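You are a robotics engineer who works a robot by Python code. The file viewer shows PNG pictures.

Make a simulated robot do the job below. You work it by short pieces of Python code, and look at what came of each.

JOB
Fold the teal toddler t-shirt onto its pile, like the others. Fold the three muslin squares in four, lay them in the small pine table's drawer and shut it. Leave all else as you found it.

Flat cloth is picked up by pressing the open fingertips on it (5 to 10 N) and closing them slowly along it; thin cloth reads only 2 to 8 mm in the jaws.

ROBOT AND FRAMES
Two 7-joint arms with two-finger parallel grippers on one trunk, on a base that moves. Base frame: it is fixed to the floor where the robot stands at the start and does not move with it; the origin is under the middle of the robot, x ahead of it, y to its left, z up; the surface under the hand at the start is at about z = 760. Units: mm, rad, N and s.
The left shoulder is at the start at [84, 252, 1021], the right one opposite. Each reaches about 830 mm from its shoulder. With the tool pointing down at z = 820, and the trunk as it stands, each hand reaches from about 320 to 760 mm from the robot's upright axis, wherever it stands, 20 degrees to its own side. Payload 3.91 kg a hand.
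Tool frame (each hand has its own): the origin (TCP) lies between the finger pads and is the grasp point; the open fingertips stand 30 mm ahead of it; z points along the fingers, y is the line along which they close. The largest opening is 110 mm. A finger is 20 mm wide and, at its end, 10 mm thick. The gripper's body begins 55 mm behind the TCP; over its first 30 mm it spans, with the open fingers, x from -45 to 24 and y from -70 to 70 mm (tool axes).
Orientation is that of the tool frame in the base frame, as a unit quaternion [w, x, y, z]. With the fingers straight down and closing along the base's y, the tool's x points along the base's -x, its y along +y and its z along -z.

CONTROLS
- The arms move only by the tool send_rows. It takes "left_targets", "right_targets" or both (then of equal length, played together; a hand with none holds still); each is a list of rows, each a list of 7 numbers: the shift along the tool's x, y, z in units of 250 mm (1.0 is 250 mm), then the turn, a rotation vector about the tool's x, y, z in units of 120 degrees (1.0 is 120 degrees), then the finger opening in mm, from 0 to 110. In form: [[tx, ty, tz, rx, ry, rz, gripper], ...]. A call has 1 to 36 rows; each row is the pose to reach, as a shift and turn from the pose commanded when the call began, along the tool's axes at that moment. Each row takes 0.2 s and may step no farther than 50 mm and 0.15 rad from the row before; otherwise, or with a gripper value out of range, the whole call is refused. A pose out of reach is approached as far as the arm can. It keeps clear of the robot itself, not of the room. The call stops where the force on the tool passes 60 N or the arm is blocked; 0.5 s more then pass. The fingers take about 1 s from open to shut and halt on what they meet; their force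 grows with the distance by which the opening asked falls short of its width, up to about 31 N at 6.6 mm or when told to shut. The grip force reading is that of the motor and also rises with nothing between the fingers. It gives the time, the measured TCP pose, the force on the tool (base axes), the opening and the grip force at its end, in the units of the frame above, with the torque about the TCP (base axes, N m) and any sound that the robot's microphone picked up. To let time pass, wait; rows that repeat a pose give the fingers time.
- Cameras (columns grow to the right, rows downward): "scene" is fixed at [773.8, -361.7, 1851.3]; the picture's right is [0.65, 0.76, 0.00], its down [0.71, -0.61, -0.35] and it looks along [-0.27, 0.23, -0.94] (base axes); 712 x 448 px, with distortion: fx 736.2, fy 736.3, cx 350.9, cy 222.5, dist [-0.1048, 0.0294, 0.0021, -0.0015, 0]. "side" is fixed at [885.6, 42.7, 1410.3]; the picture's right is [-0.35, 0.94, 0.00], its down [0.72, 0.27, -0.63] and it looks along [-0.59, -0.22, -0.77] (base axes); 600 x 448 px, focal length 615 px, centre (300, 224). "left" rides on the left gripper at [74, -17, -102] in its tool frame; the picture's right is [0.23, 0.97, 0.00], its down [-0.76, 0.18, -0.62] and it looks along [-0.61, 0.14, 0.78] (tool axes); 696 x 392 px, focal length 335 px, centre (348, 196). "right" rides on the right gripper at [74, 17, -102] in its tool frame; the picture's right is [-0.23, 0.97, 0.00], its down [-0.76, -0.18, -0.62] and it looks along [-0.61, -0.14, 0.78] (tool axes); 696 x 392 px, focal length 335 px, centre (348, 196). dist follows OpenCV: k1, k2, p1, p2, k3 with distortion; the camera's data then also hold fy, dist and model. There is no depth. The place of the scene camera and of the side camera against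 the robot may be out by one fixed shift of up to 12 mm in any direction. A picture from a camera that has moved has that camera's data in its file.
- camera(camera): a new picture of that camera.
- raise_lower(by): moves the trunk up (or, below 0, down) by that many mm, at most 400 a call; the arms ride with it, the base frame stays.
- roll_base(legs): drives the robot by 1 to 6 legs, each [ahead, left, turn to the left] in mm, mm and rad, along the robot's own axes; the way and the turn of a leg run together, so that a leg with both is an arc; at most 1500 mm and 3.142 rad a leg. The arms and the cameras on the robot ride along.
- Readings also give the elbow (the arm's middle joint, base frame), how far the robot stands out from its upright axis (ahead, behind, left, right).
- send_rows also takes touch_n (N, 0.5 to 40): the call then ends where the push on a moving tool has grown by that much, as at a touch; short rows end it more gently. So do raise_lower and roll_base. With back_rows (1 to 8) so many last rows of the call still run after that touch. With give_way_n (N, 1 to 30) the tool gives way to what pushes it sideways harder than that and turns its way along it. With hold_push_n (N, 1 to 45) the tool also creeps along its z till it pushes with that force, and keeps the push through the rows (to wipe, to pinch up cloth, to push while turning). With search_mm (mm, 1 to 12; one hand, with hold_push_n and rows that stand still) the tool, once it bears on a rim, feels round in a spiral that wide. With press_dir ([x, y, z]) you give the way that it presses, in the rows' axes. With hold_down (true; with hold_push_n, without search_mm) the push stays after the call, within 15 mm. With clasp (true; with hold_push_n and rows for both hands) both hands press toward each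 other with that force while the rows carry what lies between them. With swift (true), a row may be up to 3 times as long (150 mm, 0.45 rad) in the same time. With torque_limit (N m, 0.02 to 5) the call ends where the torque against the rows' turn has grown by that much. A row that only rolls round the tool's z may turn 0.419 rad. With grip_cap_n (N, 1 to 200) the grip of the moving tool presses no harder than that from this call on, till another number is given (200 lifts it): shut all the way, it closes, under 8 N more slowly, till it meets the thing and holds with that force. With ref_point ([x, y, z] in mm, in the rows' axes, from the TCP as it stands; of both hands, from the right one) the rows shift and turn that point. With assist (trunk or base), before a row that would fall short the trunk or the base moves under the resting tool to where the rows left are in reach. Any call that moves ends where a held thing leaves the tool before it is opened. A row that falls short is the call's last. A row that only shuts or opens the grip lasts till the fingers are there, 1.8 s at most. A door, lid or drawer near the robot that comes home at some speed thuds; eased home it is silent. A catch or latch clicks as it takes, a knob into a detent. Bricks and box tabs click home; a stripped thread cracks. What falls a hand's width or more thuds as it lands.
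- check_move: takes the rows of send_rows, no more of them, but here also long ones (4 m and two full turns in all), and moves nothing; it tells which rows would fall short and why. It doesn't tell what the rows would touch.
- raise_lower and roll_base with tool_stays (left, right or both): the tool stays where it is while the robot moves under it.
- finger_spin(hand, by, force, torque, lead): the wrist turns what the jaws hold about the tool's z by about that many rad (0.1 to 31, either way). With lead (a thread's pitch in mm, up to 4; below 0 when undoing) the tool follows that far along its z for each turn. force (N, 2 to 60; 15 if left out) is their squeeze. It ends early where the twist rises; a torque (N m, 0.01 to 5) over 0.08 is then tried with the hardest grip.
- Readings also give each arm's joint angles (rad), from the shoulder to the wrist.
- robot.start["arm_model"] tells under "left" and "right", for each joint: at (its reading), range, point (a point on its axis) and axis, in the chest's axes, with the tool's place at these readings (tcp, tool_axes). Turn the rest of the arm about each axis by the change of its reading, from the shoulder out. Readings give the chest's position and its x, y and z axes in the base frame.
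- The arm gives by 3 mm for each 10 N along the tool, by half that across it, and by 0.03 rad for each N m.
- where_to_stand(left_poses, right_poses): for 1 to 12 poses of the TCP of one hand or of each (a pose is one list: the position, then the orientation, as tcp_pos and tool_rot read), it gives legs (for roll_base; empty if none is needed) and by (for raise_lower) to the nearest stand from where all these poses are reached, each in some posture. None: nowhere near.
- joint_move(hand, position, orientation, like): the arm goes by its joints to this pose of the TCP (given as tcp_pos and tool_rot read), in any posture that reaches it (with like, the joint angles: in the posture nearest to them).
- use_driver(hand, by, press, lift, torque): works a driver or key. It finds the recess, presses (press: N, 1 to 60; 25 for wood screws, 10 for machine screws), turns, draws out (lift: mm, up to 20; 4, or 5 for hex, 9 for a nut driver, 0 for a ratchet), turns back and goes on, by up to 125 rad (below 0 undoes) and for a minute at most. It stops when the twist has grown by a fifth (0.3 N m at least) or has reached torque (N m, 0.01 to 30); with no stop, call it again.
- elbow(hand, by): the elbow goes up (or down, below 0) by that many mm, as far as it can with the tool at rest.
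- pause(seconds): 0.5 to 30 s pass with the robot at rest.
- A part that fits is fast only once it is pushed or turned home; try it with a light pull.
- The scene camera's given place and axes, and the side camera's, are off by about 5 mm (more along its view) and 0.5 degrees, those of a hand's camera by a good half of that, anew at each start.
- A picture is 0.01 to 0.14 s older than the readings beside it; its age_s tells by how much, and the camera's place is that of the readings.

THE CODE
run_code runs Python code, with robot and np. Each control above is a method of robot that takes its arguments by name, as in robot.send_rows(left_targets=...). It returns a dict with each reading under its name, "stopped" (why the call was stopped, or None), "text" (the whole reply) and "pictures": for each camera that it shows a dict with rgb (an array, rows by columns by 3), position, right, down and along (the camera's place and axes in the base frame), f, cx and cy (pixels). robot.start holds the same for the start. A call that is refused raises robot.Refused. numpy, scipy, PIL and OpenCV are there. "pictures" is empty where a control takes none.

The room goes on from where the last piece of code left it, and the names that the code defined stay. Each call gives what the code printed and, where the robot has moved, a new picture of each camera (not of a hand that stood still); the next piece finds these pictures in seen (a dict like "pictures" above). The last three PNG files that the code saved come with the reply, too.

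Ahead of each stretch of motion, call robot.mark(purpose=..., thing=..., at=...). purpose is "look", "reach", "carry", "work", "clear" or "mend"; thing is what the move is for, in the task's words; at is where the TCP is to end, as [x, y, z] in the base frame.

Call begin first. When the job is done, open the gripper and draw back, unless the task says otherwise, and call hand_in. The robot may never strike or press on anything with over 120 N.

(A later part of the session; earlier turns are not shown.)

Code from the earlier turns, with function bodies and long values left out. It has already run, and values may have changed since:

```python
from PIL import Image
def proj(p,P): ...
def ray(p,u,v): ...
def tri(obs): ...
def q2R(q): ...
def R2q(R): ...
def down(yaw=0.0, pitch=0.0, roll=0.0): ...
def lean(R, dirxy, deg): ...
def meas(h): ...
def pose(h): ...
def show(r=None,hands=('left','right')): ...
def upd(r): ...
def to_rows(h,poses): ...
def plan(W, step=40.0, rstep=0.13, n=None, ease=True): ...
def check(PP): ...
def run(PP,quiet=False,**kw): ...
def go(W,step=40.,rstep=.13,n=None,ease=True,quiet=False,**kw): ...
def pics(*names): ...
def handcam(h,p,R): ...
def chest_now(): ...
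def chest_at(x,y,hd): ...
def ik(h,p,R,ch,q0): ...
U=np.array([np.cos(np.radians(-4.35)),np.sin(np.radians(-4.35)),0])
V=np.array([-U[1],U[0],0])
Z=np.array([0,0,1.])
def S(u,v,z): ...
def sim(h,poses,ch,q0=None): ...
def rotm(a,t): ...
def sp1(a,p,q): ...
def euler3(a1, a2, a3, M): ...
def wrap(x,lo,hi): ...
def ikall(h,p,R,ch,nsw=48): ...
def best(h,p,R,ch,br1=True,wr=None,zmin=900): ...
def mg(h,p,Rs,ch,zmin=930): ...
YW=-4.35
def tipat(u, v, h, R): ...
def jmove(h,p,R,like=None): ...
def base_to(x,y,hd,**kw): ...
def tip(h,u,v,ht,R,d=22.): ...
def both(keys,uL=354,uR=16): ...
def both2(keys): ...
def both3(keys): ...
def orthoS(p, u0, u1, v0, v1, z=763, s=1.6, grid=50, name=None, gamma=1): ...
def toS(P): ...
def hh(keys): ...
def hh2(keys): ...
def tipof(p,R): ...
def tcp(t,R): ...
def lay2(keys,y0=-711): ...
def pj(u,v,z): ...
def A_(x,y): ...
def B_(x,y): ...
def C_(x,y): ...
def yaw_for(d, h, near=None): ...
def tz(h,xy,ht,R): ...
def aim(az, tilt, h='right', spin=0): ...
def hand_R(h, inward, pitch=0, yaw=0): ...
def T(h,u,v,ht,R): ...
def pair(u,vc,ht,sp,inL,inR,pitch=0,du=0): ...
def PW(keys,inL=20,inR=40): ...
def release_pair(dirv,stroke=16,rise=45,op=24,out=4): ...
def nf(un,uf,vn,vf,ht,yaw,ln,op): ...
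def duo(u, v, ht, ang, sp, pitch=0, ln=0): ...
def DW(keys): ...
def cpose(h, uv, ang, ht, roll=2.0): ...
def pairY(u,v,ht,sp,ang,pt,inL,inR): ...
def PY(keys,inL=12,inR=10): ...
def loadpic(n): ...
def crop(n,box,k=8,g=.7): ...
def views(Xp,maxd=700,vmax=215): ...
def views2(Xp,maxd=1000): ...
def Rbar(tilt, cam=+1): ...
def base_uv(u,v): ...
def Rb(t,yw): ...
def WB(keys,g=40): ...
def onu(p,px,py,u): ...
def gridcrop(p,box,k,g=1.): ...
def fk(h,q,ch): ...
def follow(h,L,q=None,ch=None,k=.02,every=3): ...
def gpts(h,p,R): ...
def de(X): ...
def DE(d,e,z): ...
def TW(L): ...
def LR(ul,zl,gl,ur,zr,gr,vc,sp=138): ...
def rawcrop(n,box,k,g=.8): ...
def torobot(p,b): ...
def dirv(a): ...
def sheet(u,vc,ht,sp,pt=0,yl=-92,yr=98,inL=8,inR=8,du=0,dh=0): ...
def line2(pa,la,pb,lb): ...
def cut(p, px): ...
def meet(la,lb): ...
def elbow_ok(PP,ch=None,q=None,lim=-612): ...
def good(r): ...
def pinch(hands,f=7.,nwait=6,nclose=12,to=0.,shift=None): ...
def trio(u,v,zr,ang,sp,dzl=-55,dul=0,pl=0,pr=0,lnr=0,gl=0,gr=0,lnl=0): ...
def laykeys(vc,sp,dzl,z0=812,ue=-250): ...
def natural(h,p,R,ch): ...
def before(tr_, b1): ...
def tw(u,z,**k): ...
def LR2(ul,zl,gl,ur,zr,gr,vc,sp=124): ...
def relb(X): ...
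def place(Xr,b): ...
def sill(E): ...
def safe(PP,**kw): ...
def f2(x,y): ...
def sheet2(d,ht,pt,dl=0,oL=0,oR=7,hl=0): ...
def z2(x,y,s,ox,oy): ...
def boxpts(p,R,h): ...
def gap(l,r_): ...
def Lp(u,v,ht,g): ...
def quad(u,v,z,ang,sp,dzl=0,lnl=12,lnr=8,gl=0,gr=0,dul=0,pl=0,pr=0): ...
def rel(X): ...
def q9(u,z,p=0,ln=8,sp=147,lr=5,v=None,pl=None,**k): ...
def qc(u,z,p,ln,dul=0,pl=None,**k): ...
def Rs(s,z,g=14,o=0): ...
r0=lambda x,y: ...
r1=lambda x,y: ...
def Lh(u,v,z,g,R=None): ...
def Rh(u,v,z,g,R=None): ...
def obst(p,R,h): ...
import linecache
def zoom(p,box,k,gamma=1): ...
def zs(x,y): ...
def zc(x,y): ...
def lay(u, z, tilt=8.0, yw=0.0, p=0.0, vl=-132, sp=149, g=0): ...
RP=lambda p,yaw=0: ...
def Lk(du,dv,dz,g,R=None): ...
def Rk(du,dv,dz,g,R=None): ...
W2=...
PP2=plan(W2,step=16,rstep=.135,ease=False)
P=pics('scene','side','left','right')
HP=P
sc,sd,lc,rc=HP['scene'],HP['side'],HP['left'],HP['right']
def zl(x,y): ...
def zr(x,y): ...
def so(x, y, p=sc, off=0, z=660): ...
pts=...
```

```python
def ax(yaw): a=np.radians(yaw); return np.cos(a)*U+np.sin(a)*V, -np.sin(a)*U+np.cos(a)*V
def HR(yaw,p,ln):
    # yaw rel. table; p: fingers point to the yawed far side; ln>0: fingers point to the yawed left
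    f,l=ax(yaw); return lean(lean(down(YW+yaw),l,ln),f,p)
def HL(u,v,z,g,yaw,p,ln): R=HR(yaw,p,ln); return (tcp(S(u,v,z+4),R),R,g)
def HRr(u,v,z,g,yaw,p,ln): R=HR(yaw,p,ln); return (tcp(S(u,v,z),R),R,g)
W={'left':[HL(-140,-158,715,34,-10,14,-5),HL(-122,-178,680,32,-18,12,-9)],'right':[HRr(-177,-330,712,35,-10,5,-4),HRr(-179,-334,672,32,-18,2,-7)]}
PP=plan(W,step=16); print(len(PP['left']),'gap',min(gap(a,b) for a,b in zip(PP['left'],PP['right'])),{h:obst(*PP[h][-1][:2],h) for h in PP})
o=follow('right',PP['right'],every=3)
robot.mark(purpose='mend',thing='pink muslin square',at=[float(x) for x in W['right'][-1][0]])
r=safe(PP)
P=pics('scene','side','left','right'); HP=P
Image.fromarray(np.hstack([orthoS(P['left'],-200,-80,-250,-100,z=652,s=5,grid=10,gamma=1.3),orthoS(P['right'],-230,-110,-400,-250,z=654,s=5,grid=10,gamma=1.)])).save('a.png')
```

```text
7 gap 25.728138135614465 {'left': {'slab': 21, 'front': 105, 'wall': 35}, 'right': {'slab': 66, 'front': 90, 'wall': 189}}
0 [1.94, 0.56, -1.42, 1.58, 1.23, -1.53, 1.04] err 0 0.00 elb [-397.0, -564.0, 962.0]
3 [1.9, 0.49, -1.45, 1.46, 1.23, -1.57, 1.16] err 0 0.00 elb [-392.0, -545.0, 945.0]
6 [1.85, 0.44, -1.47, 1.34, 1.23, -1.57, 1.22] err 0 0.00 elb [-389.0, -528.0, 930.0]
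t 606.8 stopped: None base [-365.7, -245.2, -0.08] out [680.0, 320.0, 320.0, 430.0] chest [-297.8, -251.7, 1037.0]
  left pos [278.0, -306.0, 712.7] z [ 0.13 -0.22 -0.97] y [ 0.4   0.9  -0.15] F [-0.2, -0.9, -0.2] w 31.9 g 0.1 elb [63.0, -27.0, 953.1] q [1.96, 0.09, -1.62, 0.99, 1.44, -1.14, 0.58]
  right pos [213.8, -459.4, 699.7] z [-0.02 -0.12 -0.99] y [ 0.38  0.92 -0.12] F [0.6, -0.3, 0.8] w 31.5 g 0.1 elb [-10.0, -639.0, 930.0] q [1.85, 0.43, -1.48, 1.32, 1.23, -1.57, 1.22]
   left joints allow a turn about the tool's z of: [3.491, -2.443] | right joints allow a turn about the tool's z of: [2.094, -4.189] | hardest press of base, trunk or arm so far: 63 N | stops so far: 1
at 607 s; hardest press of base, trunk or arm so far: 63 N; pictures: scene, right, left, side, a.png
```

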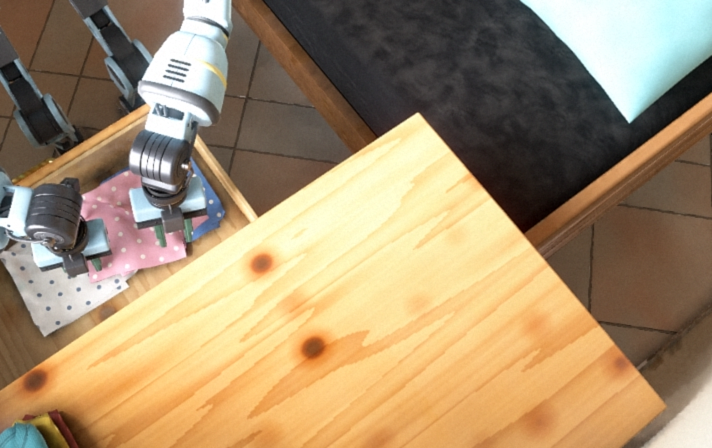

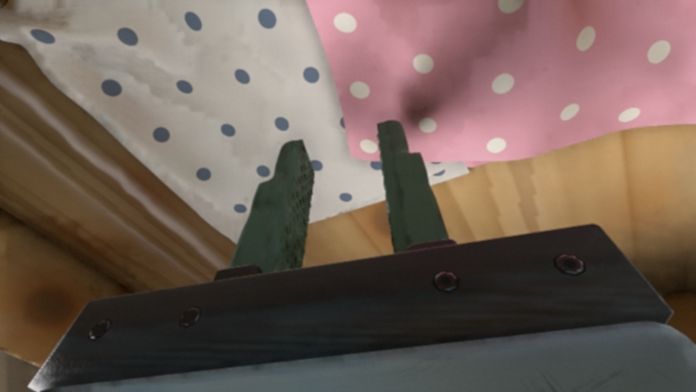

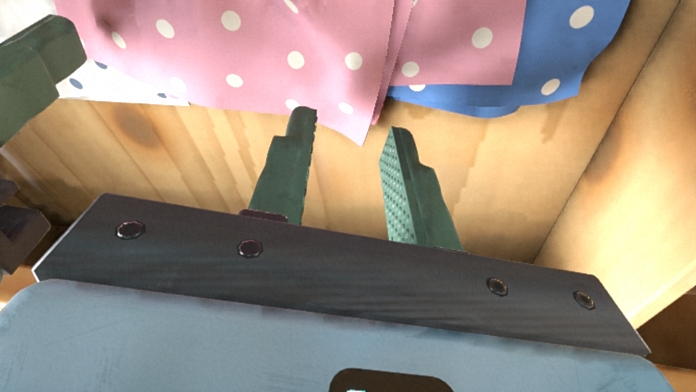

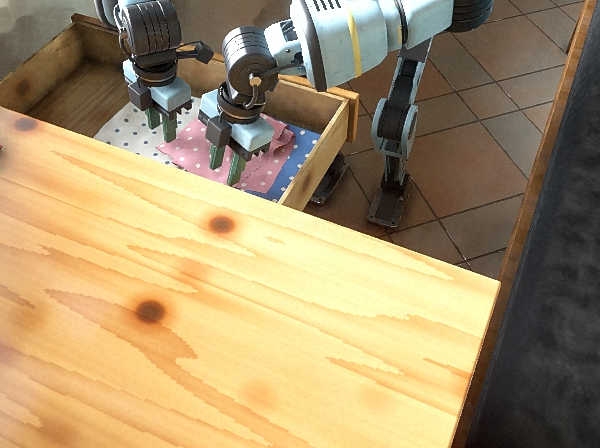

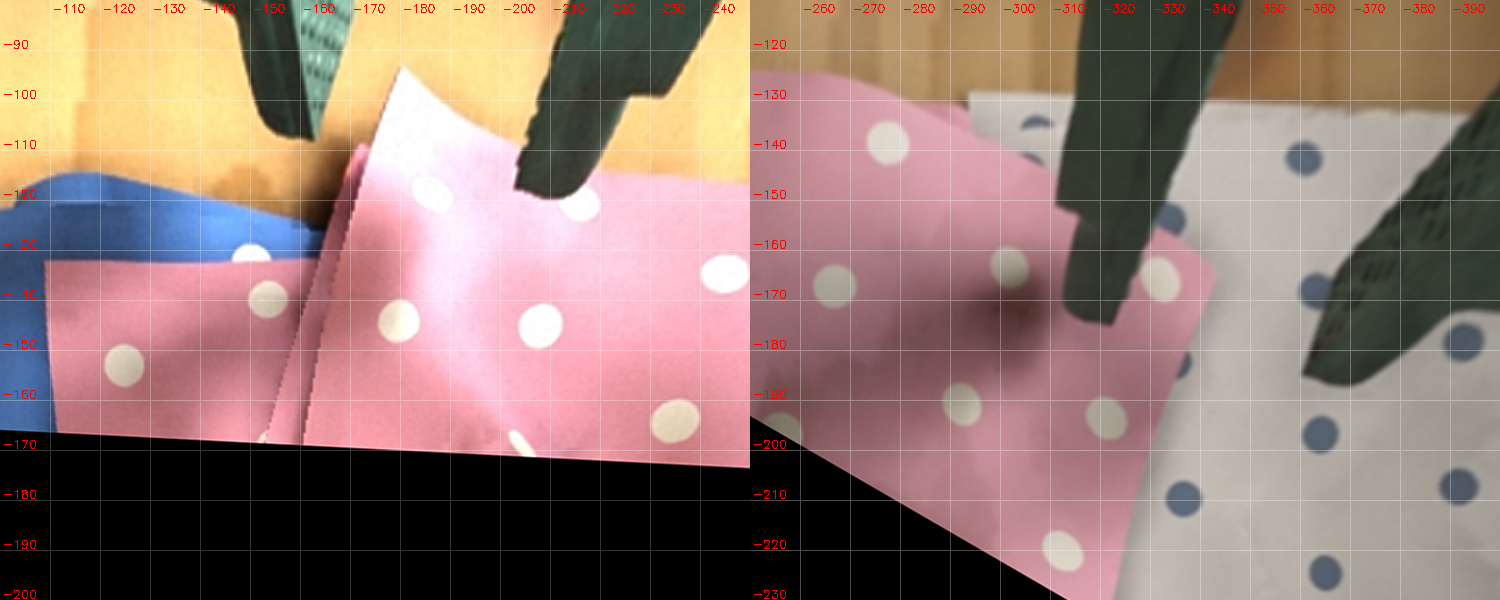

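```python
lc2,rc2=HP['left'],HP['right']
def op(p,u,v,z): return (p,*proj(p,S(u,v,z))[0])
for k,a,b in[('outer',(800,445),(-93.5,-180.3)),('inner',(865,374),(-108.8,-172)),('dotA',(768,285),(-119,-186.4)),('dotA2',(838,138),(-144.3,-179.8)),('dotB2',(617,70),(-145.3,-208.2)),('botdot',(1020,210),(-140,-153.5)),('botL',(1320,340),(-132.2,-109)),('botdot2',(1254,174),(-153.2,-124.8))]:
    X,e=tri([(lc,*zl(*a)),op(lc2,*b,652)]); print('L',k,toS(X).round(1),e)
X,e=tri([(lc,*zl(1520,188)),(lc2,581,16)]); print('L bluedot',toS(X).round(1),e)
X,e=tri([(lc,*zl(1421,371)),(lc2,550.5,87)]); print('L bluedot',toS(X).round(1),e)
for k,a,b in[('corner',(65,882),(-164,-343)),('dotR',(152,855),(-166,-332)),('dotR2',(177,616),(-193.6,-321.2)),('dotS',(386,813),(-163.4,-302)),('dotS2',(433,578),(-191,-292.4)),('white corner',(466,1047),(-128.3,-293.6))]:
    X,e=tri([(rc,*zr(*a)),op(rc2,*b,654)]); print('R',k,toS(X).round(1),e)
X,e=tri([(rc,281,69),op(rc2,-168,-363.5,654)]); print('R wdot',toS(X).round(1),e)
X,e=tri([(rc,255,102),op(rc2,-141.6,-360.7,654)]); print('R wdot',toS(X).round(1),e)
X,e=tri([(rc,298,103),op(rc2,-141.6,-360.7,654)]); print('R wdot',toS(X).round(1),e)
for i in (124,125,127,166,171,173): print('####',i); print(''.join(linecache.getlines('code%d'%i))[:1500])
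```

```text
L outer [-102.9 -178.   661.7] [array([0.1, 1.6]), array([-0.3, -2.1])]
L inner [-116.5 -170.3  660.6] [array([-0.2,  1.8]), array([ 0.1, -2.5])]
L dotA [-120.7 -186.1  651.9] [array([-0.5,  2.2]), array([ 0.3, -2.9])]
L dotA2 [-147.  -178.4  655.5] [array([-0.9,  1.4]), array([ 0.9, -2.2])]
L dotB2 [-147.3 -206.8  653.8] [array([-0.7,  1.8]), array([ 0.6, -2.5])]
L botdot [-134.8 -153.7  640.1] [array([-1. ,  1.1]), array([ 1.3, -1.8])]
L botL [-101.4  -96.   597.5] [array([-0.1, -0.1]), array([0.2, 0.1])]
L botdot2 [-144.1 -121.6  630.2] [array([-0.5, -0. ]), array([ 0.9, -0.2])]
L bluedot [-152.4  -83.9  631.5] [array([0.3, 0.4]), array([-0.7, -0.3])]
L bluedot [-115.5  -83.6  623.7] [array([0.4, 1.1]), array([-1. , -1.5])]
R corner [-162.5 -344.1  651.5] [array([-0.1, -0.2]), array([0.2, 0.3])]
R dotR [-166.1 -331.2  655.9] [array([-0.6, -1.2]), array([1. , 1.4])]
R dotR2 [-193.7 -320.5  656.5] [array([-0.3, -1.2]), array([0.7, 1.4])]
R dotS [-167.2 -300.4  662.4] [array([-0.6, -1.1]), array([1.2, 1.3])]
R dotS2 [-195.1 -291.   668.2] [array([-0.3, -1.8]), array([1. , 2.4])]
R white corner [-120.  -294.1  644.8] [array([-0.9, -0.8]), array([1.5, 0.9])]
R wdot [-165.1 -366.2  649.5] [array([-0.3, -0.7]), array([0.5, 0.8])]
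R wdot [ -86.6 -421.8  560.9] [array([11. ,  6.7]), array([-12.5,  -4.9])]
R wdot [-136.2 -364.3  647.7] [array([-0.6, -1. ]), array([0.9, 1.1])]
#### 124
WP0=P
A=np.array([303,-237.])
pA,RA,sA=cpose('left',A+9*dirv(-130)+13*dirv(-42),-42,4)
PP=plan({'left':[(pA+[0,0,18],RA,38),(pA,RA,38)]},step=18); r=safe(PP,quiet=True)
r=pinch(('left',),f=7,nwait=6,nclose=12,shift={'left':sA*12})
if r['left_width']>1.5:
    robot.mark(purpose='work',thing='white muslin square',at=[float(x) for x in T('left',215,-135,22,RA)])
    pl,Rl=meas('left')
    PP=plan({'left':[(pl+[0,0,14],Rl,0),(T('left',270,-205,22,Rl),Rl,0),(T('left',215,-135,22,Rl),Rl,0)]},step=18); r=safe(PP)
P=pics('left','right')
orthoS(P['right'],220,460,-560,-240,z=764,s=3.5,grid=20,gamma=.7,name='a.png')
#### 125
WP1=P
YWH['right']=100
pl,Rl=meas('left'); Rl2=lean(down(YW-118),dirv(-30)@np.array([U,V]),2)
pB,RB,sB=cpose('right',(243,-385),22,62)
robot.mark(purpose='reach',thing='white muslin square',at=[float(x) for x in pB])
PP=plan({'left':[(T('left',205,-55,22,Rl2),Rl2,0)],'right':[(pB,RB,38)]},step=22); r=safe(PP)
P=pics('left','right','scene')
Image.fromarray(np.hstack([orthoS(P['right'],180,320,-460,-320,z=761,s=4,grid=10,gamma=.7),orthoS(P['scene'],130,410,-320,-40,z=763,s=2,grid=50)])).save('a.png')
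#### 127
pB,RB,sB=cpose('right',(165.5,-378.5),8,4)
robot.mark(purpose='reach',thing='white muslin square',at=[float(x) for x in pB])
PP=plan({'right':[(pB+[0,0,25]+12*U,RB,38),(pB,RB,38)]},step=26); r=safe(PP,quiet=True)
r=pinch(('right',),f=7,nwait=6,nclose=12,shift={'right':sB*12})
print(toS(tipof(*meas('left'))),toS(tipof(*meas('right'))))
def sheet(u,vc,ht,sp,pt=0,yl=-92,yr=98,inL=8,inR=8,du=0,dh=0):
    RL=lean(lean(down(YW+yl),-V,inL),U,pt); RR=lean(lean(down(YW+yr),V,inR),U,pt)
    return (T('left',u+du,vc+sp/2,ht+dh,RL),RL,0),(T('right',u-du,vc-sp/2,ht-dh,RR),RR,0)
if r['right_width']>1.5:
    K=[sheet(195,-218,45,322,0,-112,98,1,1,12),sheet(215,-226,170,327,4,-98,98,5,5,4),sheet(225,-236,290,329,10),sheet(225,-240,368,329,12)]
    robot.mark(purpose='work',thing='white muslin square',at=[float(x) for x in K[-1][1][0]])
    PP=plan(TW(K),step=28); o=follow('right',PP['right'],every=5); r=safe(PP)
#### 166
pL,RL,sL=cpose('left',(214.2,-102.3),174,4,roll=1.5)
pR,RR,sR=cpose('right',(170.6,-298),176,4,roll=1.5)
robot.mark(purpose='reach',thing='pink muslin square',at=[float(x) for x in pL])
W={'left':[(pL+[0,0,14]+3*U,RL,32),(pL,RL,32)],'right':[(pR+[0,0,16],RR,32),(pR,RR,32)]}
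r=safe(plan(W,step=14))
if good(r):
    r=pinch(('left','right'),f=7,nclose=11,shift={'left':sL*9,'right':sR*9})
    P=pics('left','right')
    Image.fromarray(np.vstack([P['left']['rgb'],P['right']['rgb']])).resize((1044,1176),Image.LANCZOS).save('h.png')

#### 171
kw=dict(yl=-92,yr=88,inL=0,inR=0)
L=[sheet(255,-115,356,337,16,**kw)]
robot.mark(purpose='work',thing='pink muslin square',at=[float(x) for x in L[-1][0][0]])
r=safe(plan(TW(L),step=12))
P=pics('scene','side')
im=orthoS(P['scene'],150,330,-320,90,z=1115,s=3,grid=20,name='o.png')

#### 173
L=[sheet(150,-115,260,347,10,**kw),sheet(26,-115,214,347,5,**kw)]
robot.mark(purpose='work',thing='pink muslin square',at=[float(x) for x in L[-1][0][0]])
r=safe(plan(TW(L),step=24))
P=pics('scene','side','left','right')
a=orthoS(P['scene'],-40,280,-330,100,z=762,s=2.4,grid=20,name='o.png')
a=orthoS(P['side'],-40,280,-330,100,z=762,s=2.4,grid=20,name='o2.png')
at 607 s; hardest press of base, trunk or arm so far: 63 N; pictures: none, as the robot has not moved
```

```python
a=HL(-118.7,-179.5,652,30,-18,12,-9); b=HRr(-179,-334,654,32,-18,2,-7)
f_,l_=ax(-18)
a2=(a[0]-13*a[1].apply([0,1,0])-4*Z,a[1],0); b2=(b[0]+14*b[1].apply([0,1,0])-5*Z,b[1],0)
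print('gap open',gap(a,b),'closed',gap(a2,b2),'right closed only',gap(a,b2),obst(*a2[:2],'left'),obst(*a[:2],'left'))
PP=plan({'left':[a],'right':[b]},step=10)
r=safe(PP)
P=pics('left','right'); HP2=P
Image.fromarray(np.hstack([zoom(P['left'],(260,20,460,200),4,1.3),zoom(P['right'],(250,40,450,220),4,.8)])).save('a.png')
Image.fromarray(np.hstack([orthoS(P['left'],-180,-80,-230,-130,z=651,s=7,grid=10,gamma=1.3),orthoS(P['right'],-230,-130,-380,-280,z=652,s=7,grid=10,gamma=.8)])).save('b.png')
```

```text
gap open 28.3015108957 closed 2.631838954825836 right closed only 13.728485343769222 {'slab': 23, 'front': 89, 'wall': 38} {'slab': 18, 'front': 94, 'wall': 27}
t 607.9 stopped: None base [-365.7, -245.2, -0.08] out [680.0, 320.0, 310.0, 430.0] chest [-297.7, -251.8, 1037.0]
  left pos [281.4, -307.4, 685.2] z [ 0.13 -0.22 -0.97] y [ 0.4   0.9  -0.15] F [-0.2, -0.8, 0.0] w 31.9 g 0.1 elb [57.9, -39.2, 937.1] q [1.91, 0.05, -1.62, 0.9, 1.42, -1.1, 0.54]
  right pos [213.8, -459.7, 681.8] z [-0.02 -0.12 -0.99] y [ 0.38  0.92 -0.12] F [0.8, -0.3, 0.8] w 31.5 g 0.1 elb [-11.9, -635.1, 921.0] q [1.82, 0.42, -1.48, 1.3, 1.21, -1.54, 1.21]
   left joints allow a turn about the tool's z of: [3.491, -2.443] | right joints allow a turn about the tool's z of: [2.618, -4.189] | hardest press of base, trunk or arm so far: 63 N | stops so far: 1
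at 608 s; hardest press of base, trunk or arm so far: 63 N; pictures: scene, right, left, side, a.png, b.png
```

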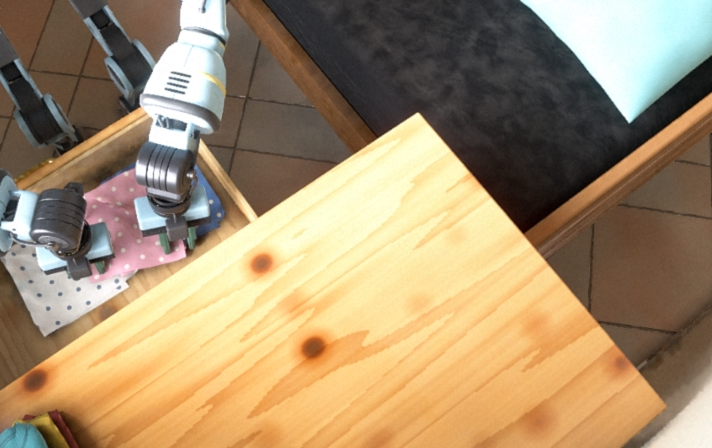

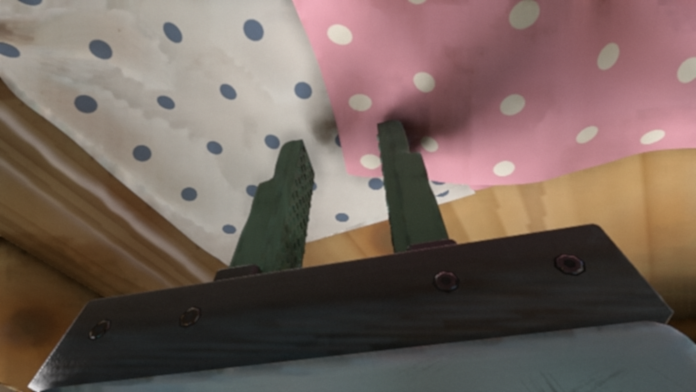

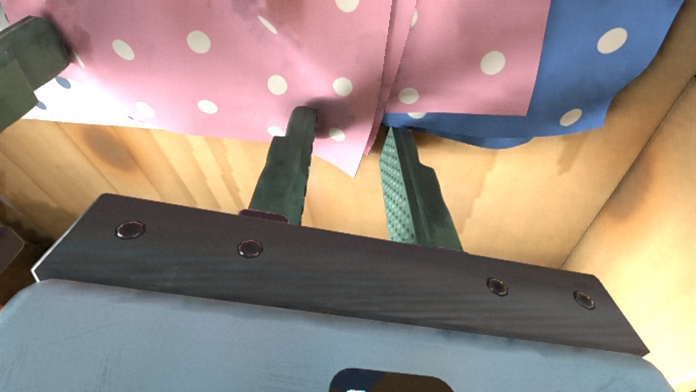

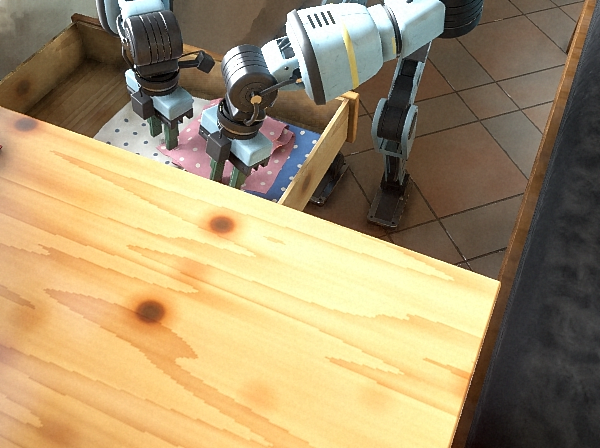

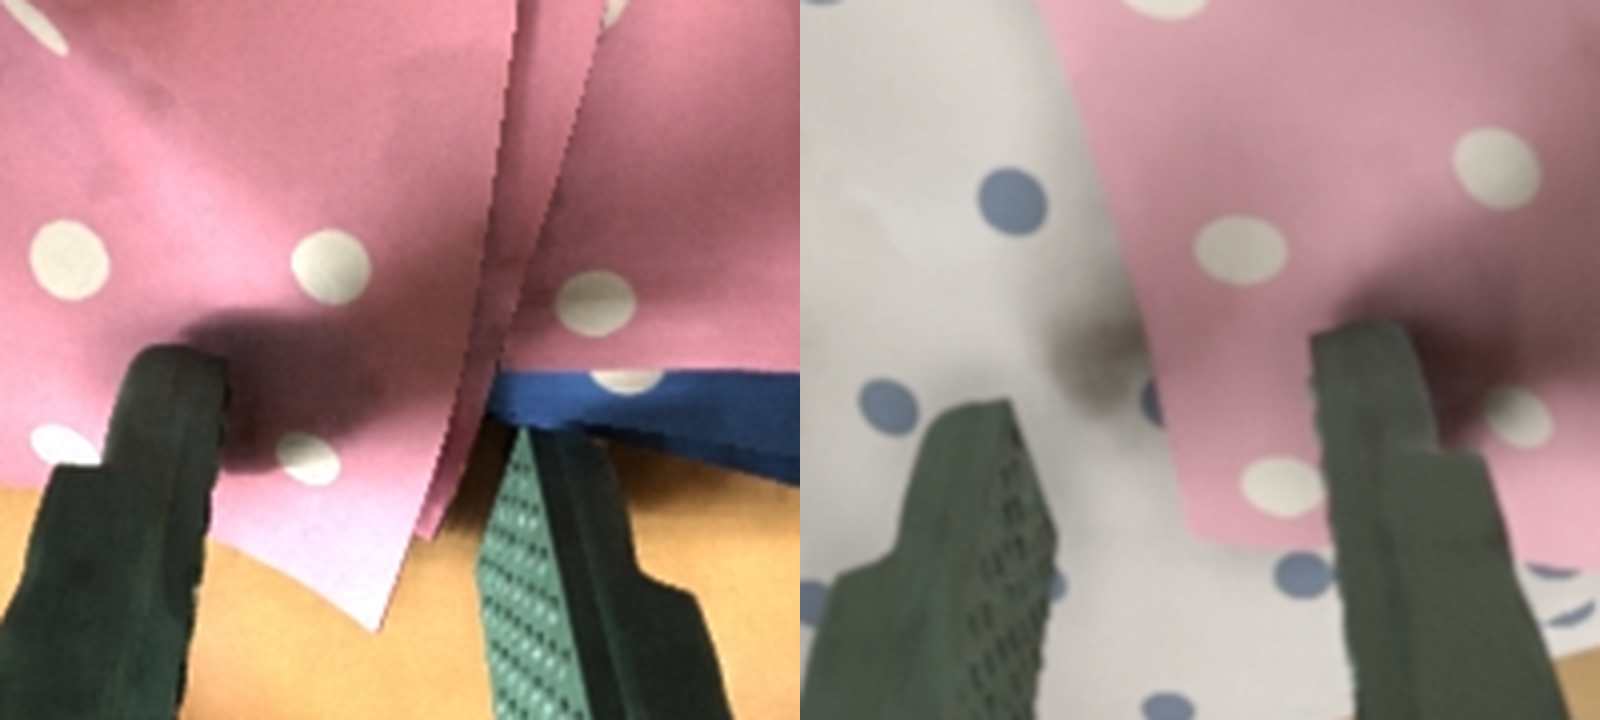

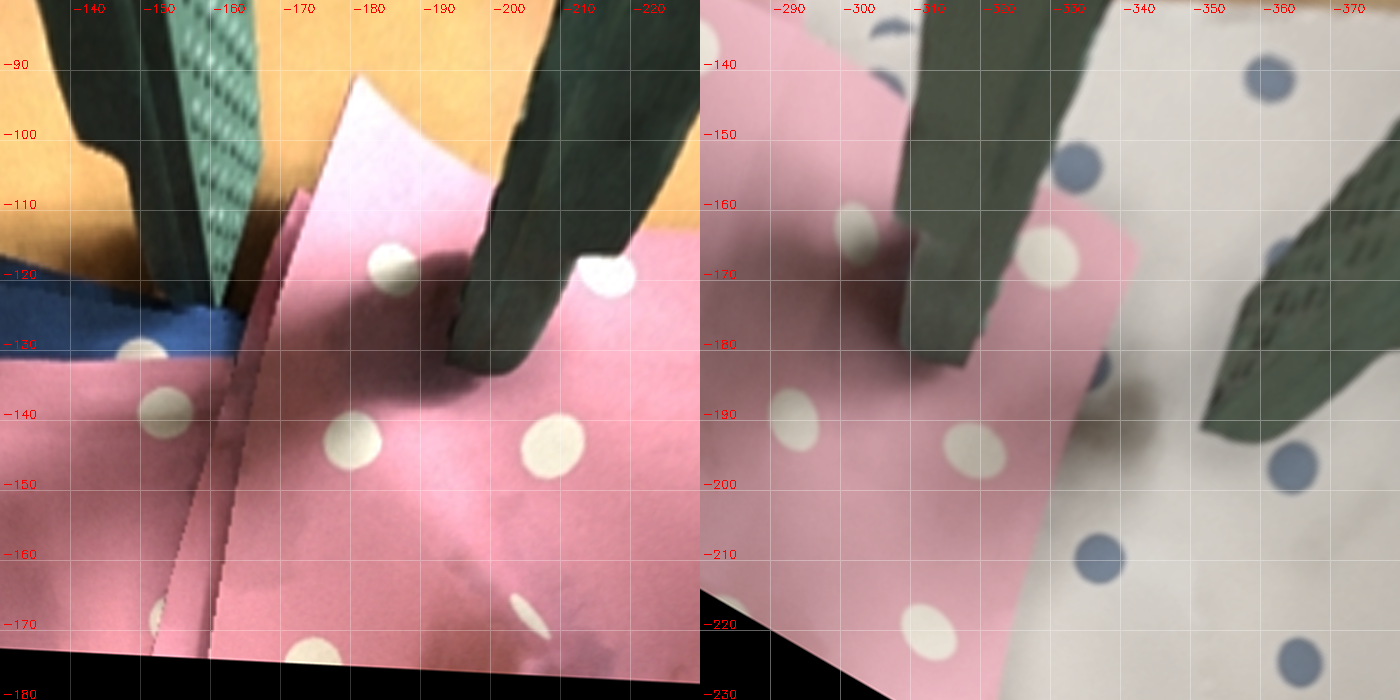

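```python
r=pinch(('right',),f=3.5,nwait=7,nclose=9,shift={'right':16})
print(toS(tipof(*meas('right'))).round(1))
P=pics('left','right'); HP2=P
Image.fromarray(np.hstack([zoom(P['left'],(0,0,200,180),4,1.),zoom(P['right'],(250,40,450,220),4,.8)])).save('a.png')
```

```text
t 611.8 stopped: None base [-365.7, -245.3, -0.08] out [680.0, 320.0, 310.0, 420.0] chest [-298.0, -251.7, 1037.0]
  right pos [219.4, -445.6, 675.5] z [-0.02 -0.13 -0.99] y [ 0.38  0.92 -0.12] F [0.0, -1.0, 3.6] w 0.0 g 23.3 elb [-7.2, -620.0, 917.0] q [1.82, 0.37, -1.48, 1.24, 1.2, -1.53, 1.2]
   right joints allow a turn about the tool's z of: [2.618, -4.189] | hardest press of base, trunk or arm so far: 63 N | stops so far: 1
[-174.6 -319.   645.7]
at 612 s; hardest press of base, trunk or arm so far: 63 N; pictures: scene, right, side, a.png
```

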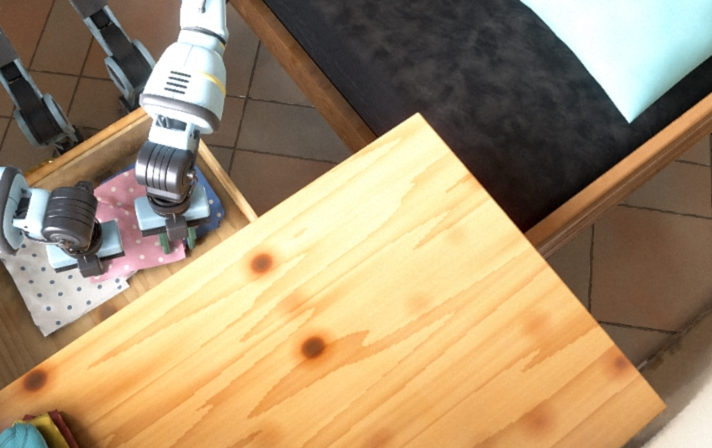

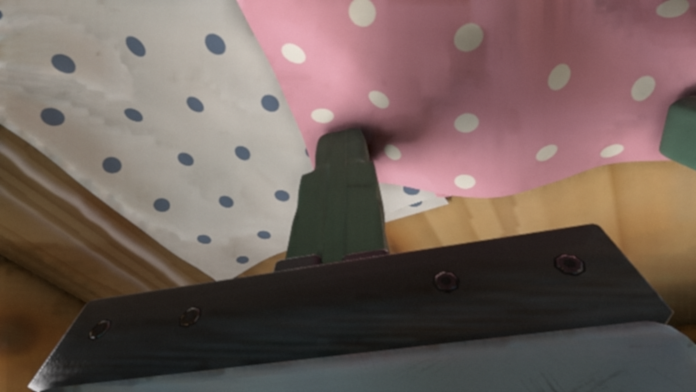

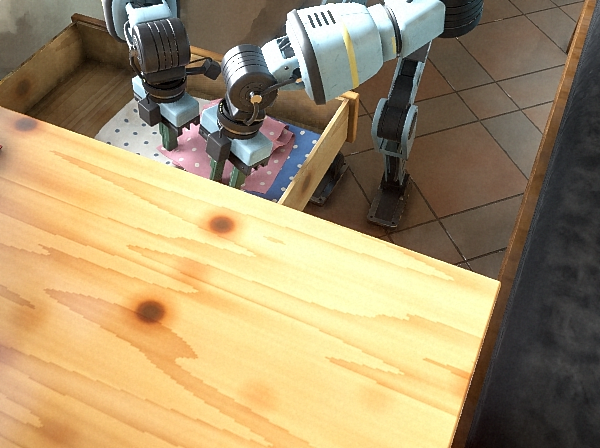

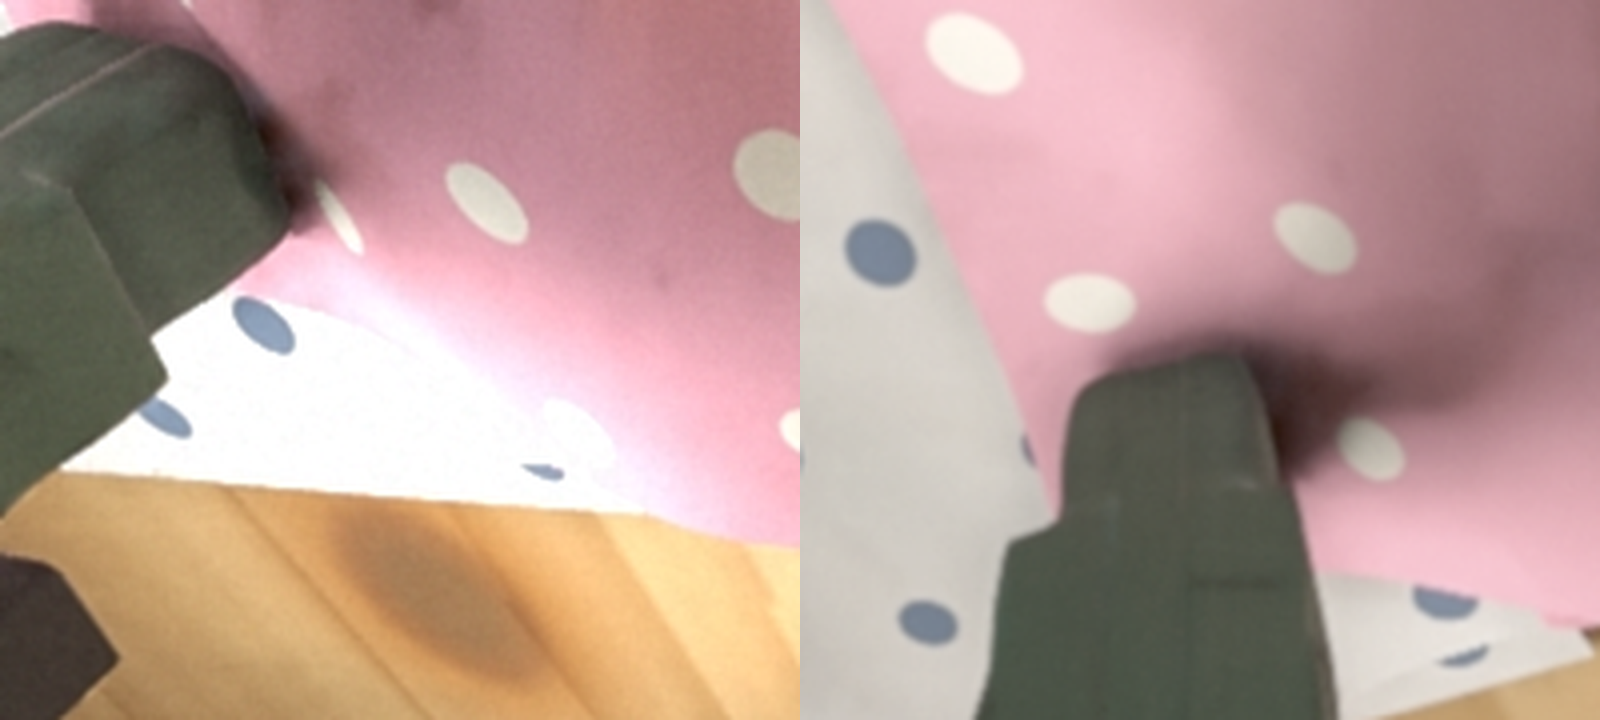

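```python
c0=np.array([-176,-328.5]); l2=np.array([np.sin(np.radians(18)),np.cos(np.radians(18))])
W={'right':[HRr(-174.6,-320,655,6,-18,1,-5),HRr(-175.5,-326,659,36,-18,0,-1),HRr(*c0,655,44,-18,0,0.5),HRr(*c0,649.5,44,-18,0,0.5)]}
PP=plan(W,step=5,ease=False); print(len(PP['right']))
r=safe(PP)
print(toS(tipof(*meas('right'))).round(1))
P=pics('left','right'); HP2=P
Image.fromarray(np.hstack([zoom(P['left'],(0,0,200,180),4,1.),zoom(P['right'],(250,40,450,220),4,.8)])).save('a.png')
```

```text
6
t 613.3 stopped: None base [-365.6, -245.2, -0.08] out [680.0, 320.0, 310.0, 450.0] chest [-297.8, -251.7, 1037.0]
  right pos [215.8, -458.7, 678.3] z [ 0.01  0.01 -1.  ] y [0.38 0.93 0.01] F [0.7, -0.4, 0.8] w 44.5 g 0.4 elb [-24.0, -651.9, 912.1] q [1.78, 0.48, -1.41, 1.33, 1.24, -1.45, 1.15]
   right joints allow a turn about the tool's z of: [1.92, -4.189] | hardest press of base, trunk or arm so far: 63 N | stops so far: 1
[-176.6 -328.3  648.3]
at 613 s; hardest press of base, trunk or arm so far: 63 N; pictures: scene, right, side, a.png
```

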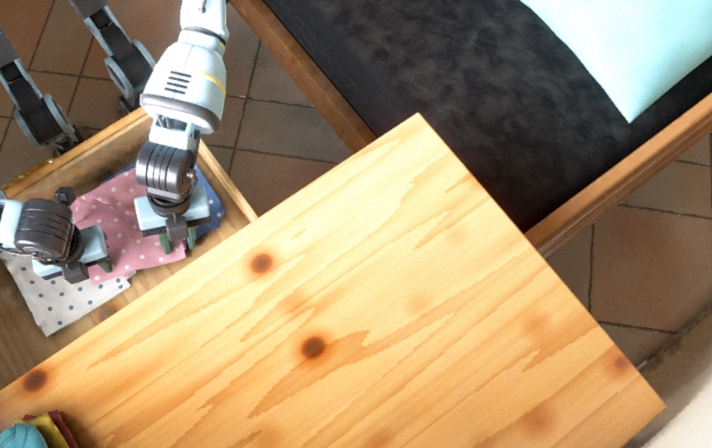

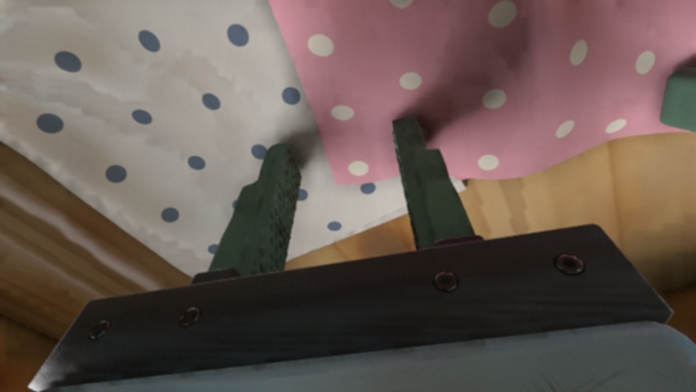

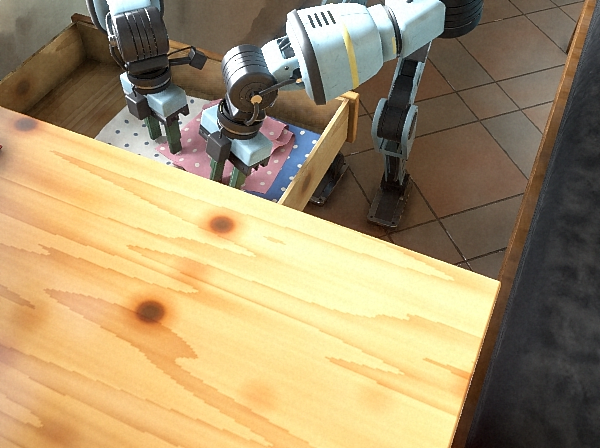

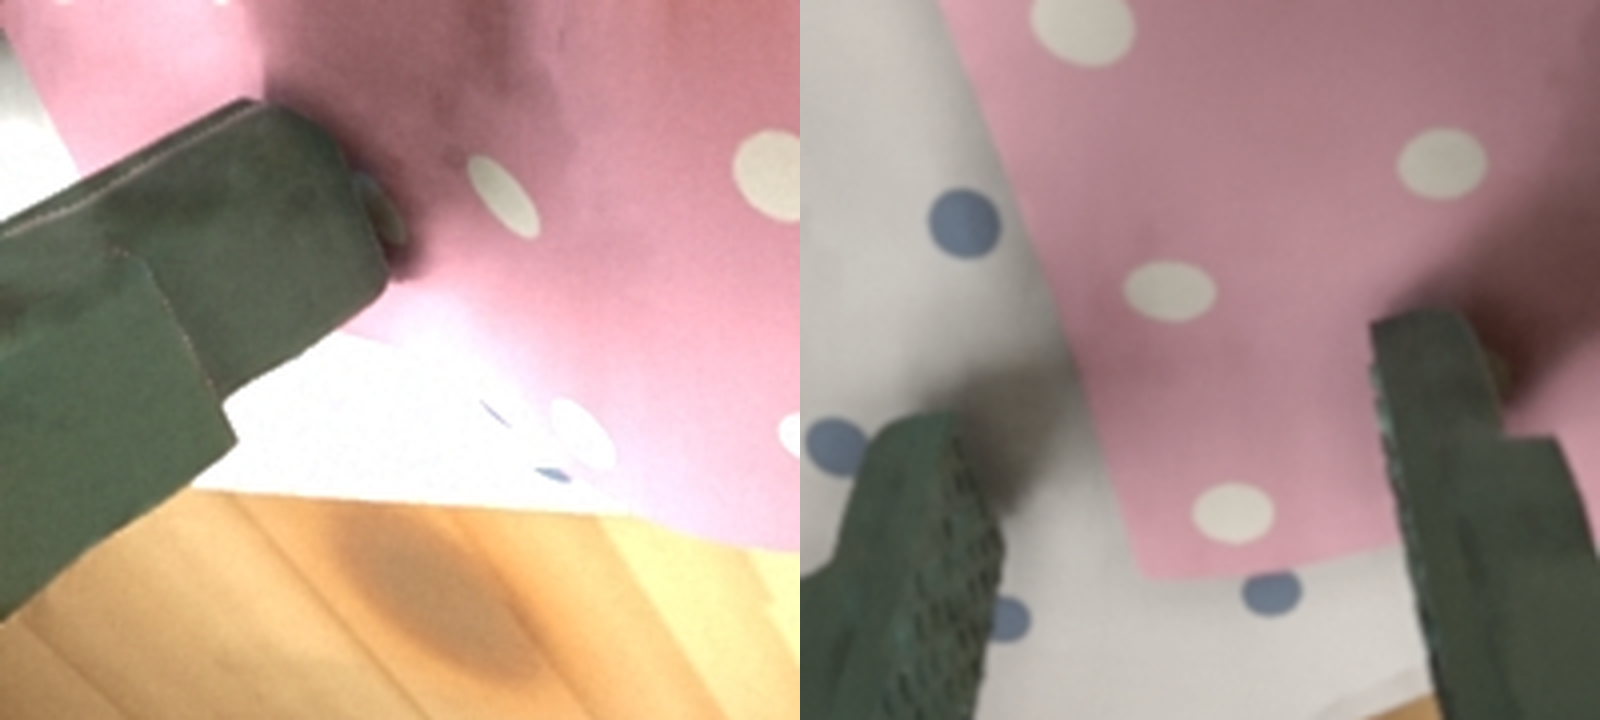

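```python
def rclose(g,z): c=c0+l2*(44-g)/2; return HRr(*c,z,g,-18,0,0.5)
PP={'right':[rclose(44,647.5),rclose(44,646.3)]+[rclose(g,646.3) for g in (39,34,29,24,20,20)]}
r=safe(PP)
print(toS(tipof(*meas('right'))).round(1))
P=pics('left','right'); HP2=P
Image.fromarray(np.hstack([zoom(P['left'],(0,0,200,180),4,1.),zoom(P['right'],(250,40,450,220),4,.8)])).save('a.png')
```

```text
t 615.0 stopped: None base [-365.7, -245.3, -0.08] out [680.0, 320.0, 310.0, 440.0] chest [-298.0, -251.7, 1037.0]
  right pos [220.6, -448.0, 675.8] z [ 0.01  0.01 -1.  ] y [0.37 0.93 0.01] F [0.3, -1.4, 3.3] w 19.2 g 0.2 elb [-19.0, -640.0, 910.0] q [1.78, 0.44, -1.41, 1.29, 1.23, -1.45, 1.15]
   right joints allow a turn about the tool's z of: [1.92, -4.189] | hardest press of base, trunk or arm so far: 63 N | stops so far: 1
[-172.7 -317.3  645.8]
at 615 s; hardest press of base, trunk or arm so far: 63 N; pictures: scene, right, side, a.png
```

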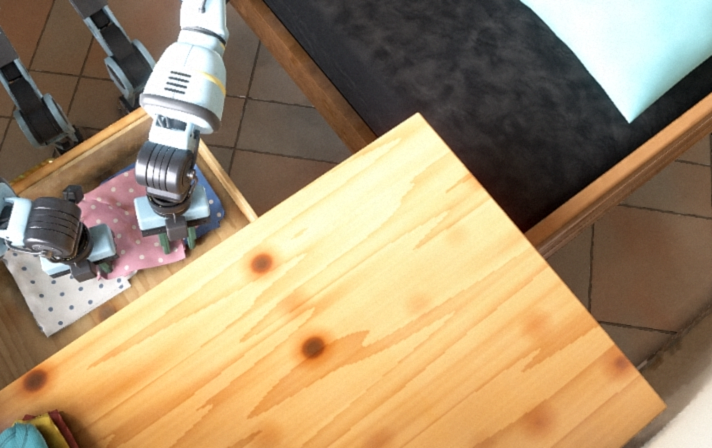

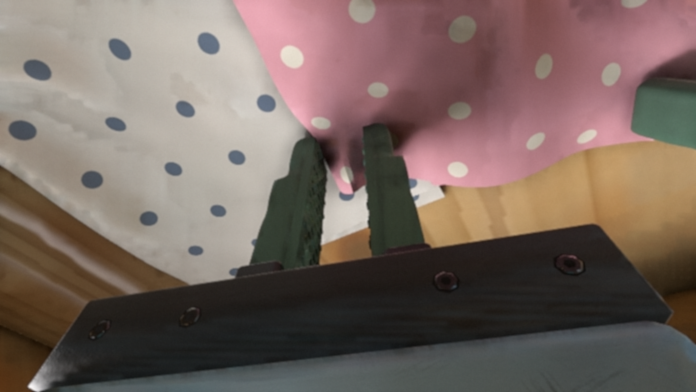

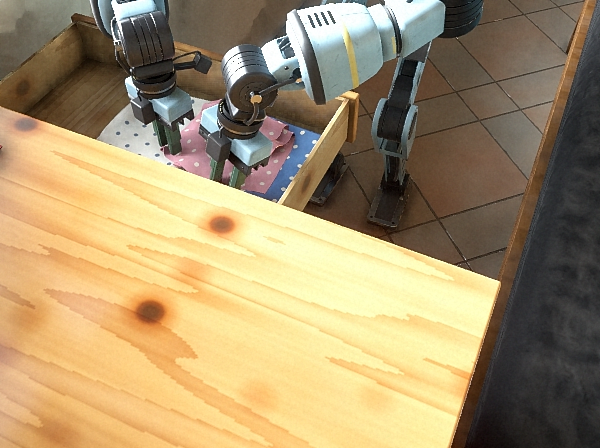

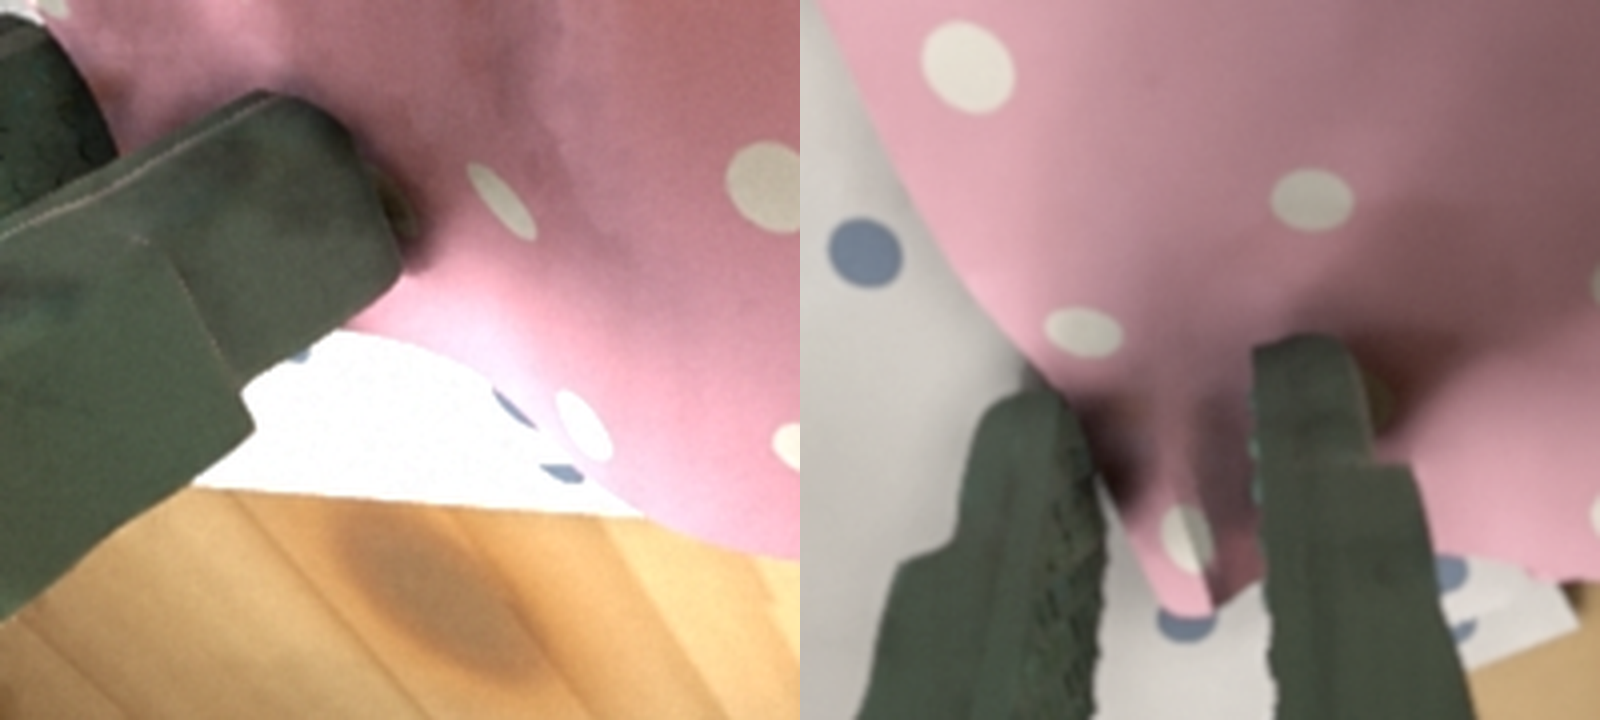

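```python
PP={'right':[rclose(g,646.3) for g in (15,10,6)]+[(rclose(4,646.3)[0],rclose(4,646.3)[1],0)]*2}
r=safe(PP,quiet=True); print(r['right_width'],r['right_contact_force'])
if good(r) and r['right_width']>1.5:
    c=c0+l2*20
    r=safe(plan({'right':[HRr(c[0],c[1],654,0,-18,0,5),HRr(c[0],c[1],660,0,-18,0,14)]},step=8,rstep=.09),quiet=True); print(r['right_width'],r['right_contact_force'])
    r=pinch(('left',),f=4.5,nwait=7,nclose=9,shift={'left':-15})
    print(toS(tipof(*meas('left'))).round(1))
P=pics('left','right'); HP2=P
Image.fromarray(np.hstack([zoom(P['left'],(250,20,450,200),4,1.),zoom(P['right'],(250,40,450,220),4,.8)])).save('a.png')
```

```text
3.6 [-0.5, -1.1, 3.6]
3.5 [0.5, -0.4, 0.5]
t 621.2 stopped: None base [-365.6, -245.2, -0.08] out [680.0, 320.0, 310.0, 480.0] chest [-298.0, -251.6, 1037.0]
  left pos [276.8, -322.5, 681.6] z [ 0.14 -0.23 -0.96] y [ 0.41  0.9  -0.15] F [0.3, 0.1, 3.8] w 4.0 g 7.0 elb [55.0, -50.9, 934.3] q [1.9, 0.01, -1.61, 0.87, 1.41, -1.09, 0.55]
   left joints allow a turn about the tool's z of: [3.491, -2.443] | hardest press of base, trunk or arm so far: 63 N | stops so far: 1
[-121.7 -194.6  652.7]
at 621 s; hardest press of base, trunk or arm so far: 63 N; pictures: scene, right, left, side, a.png
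```

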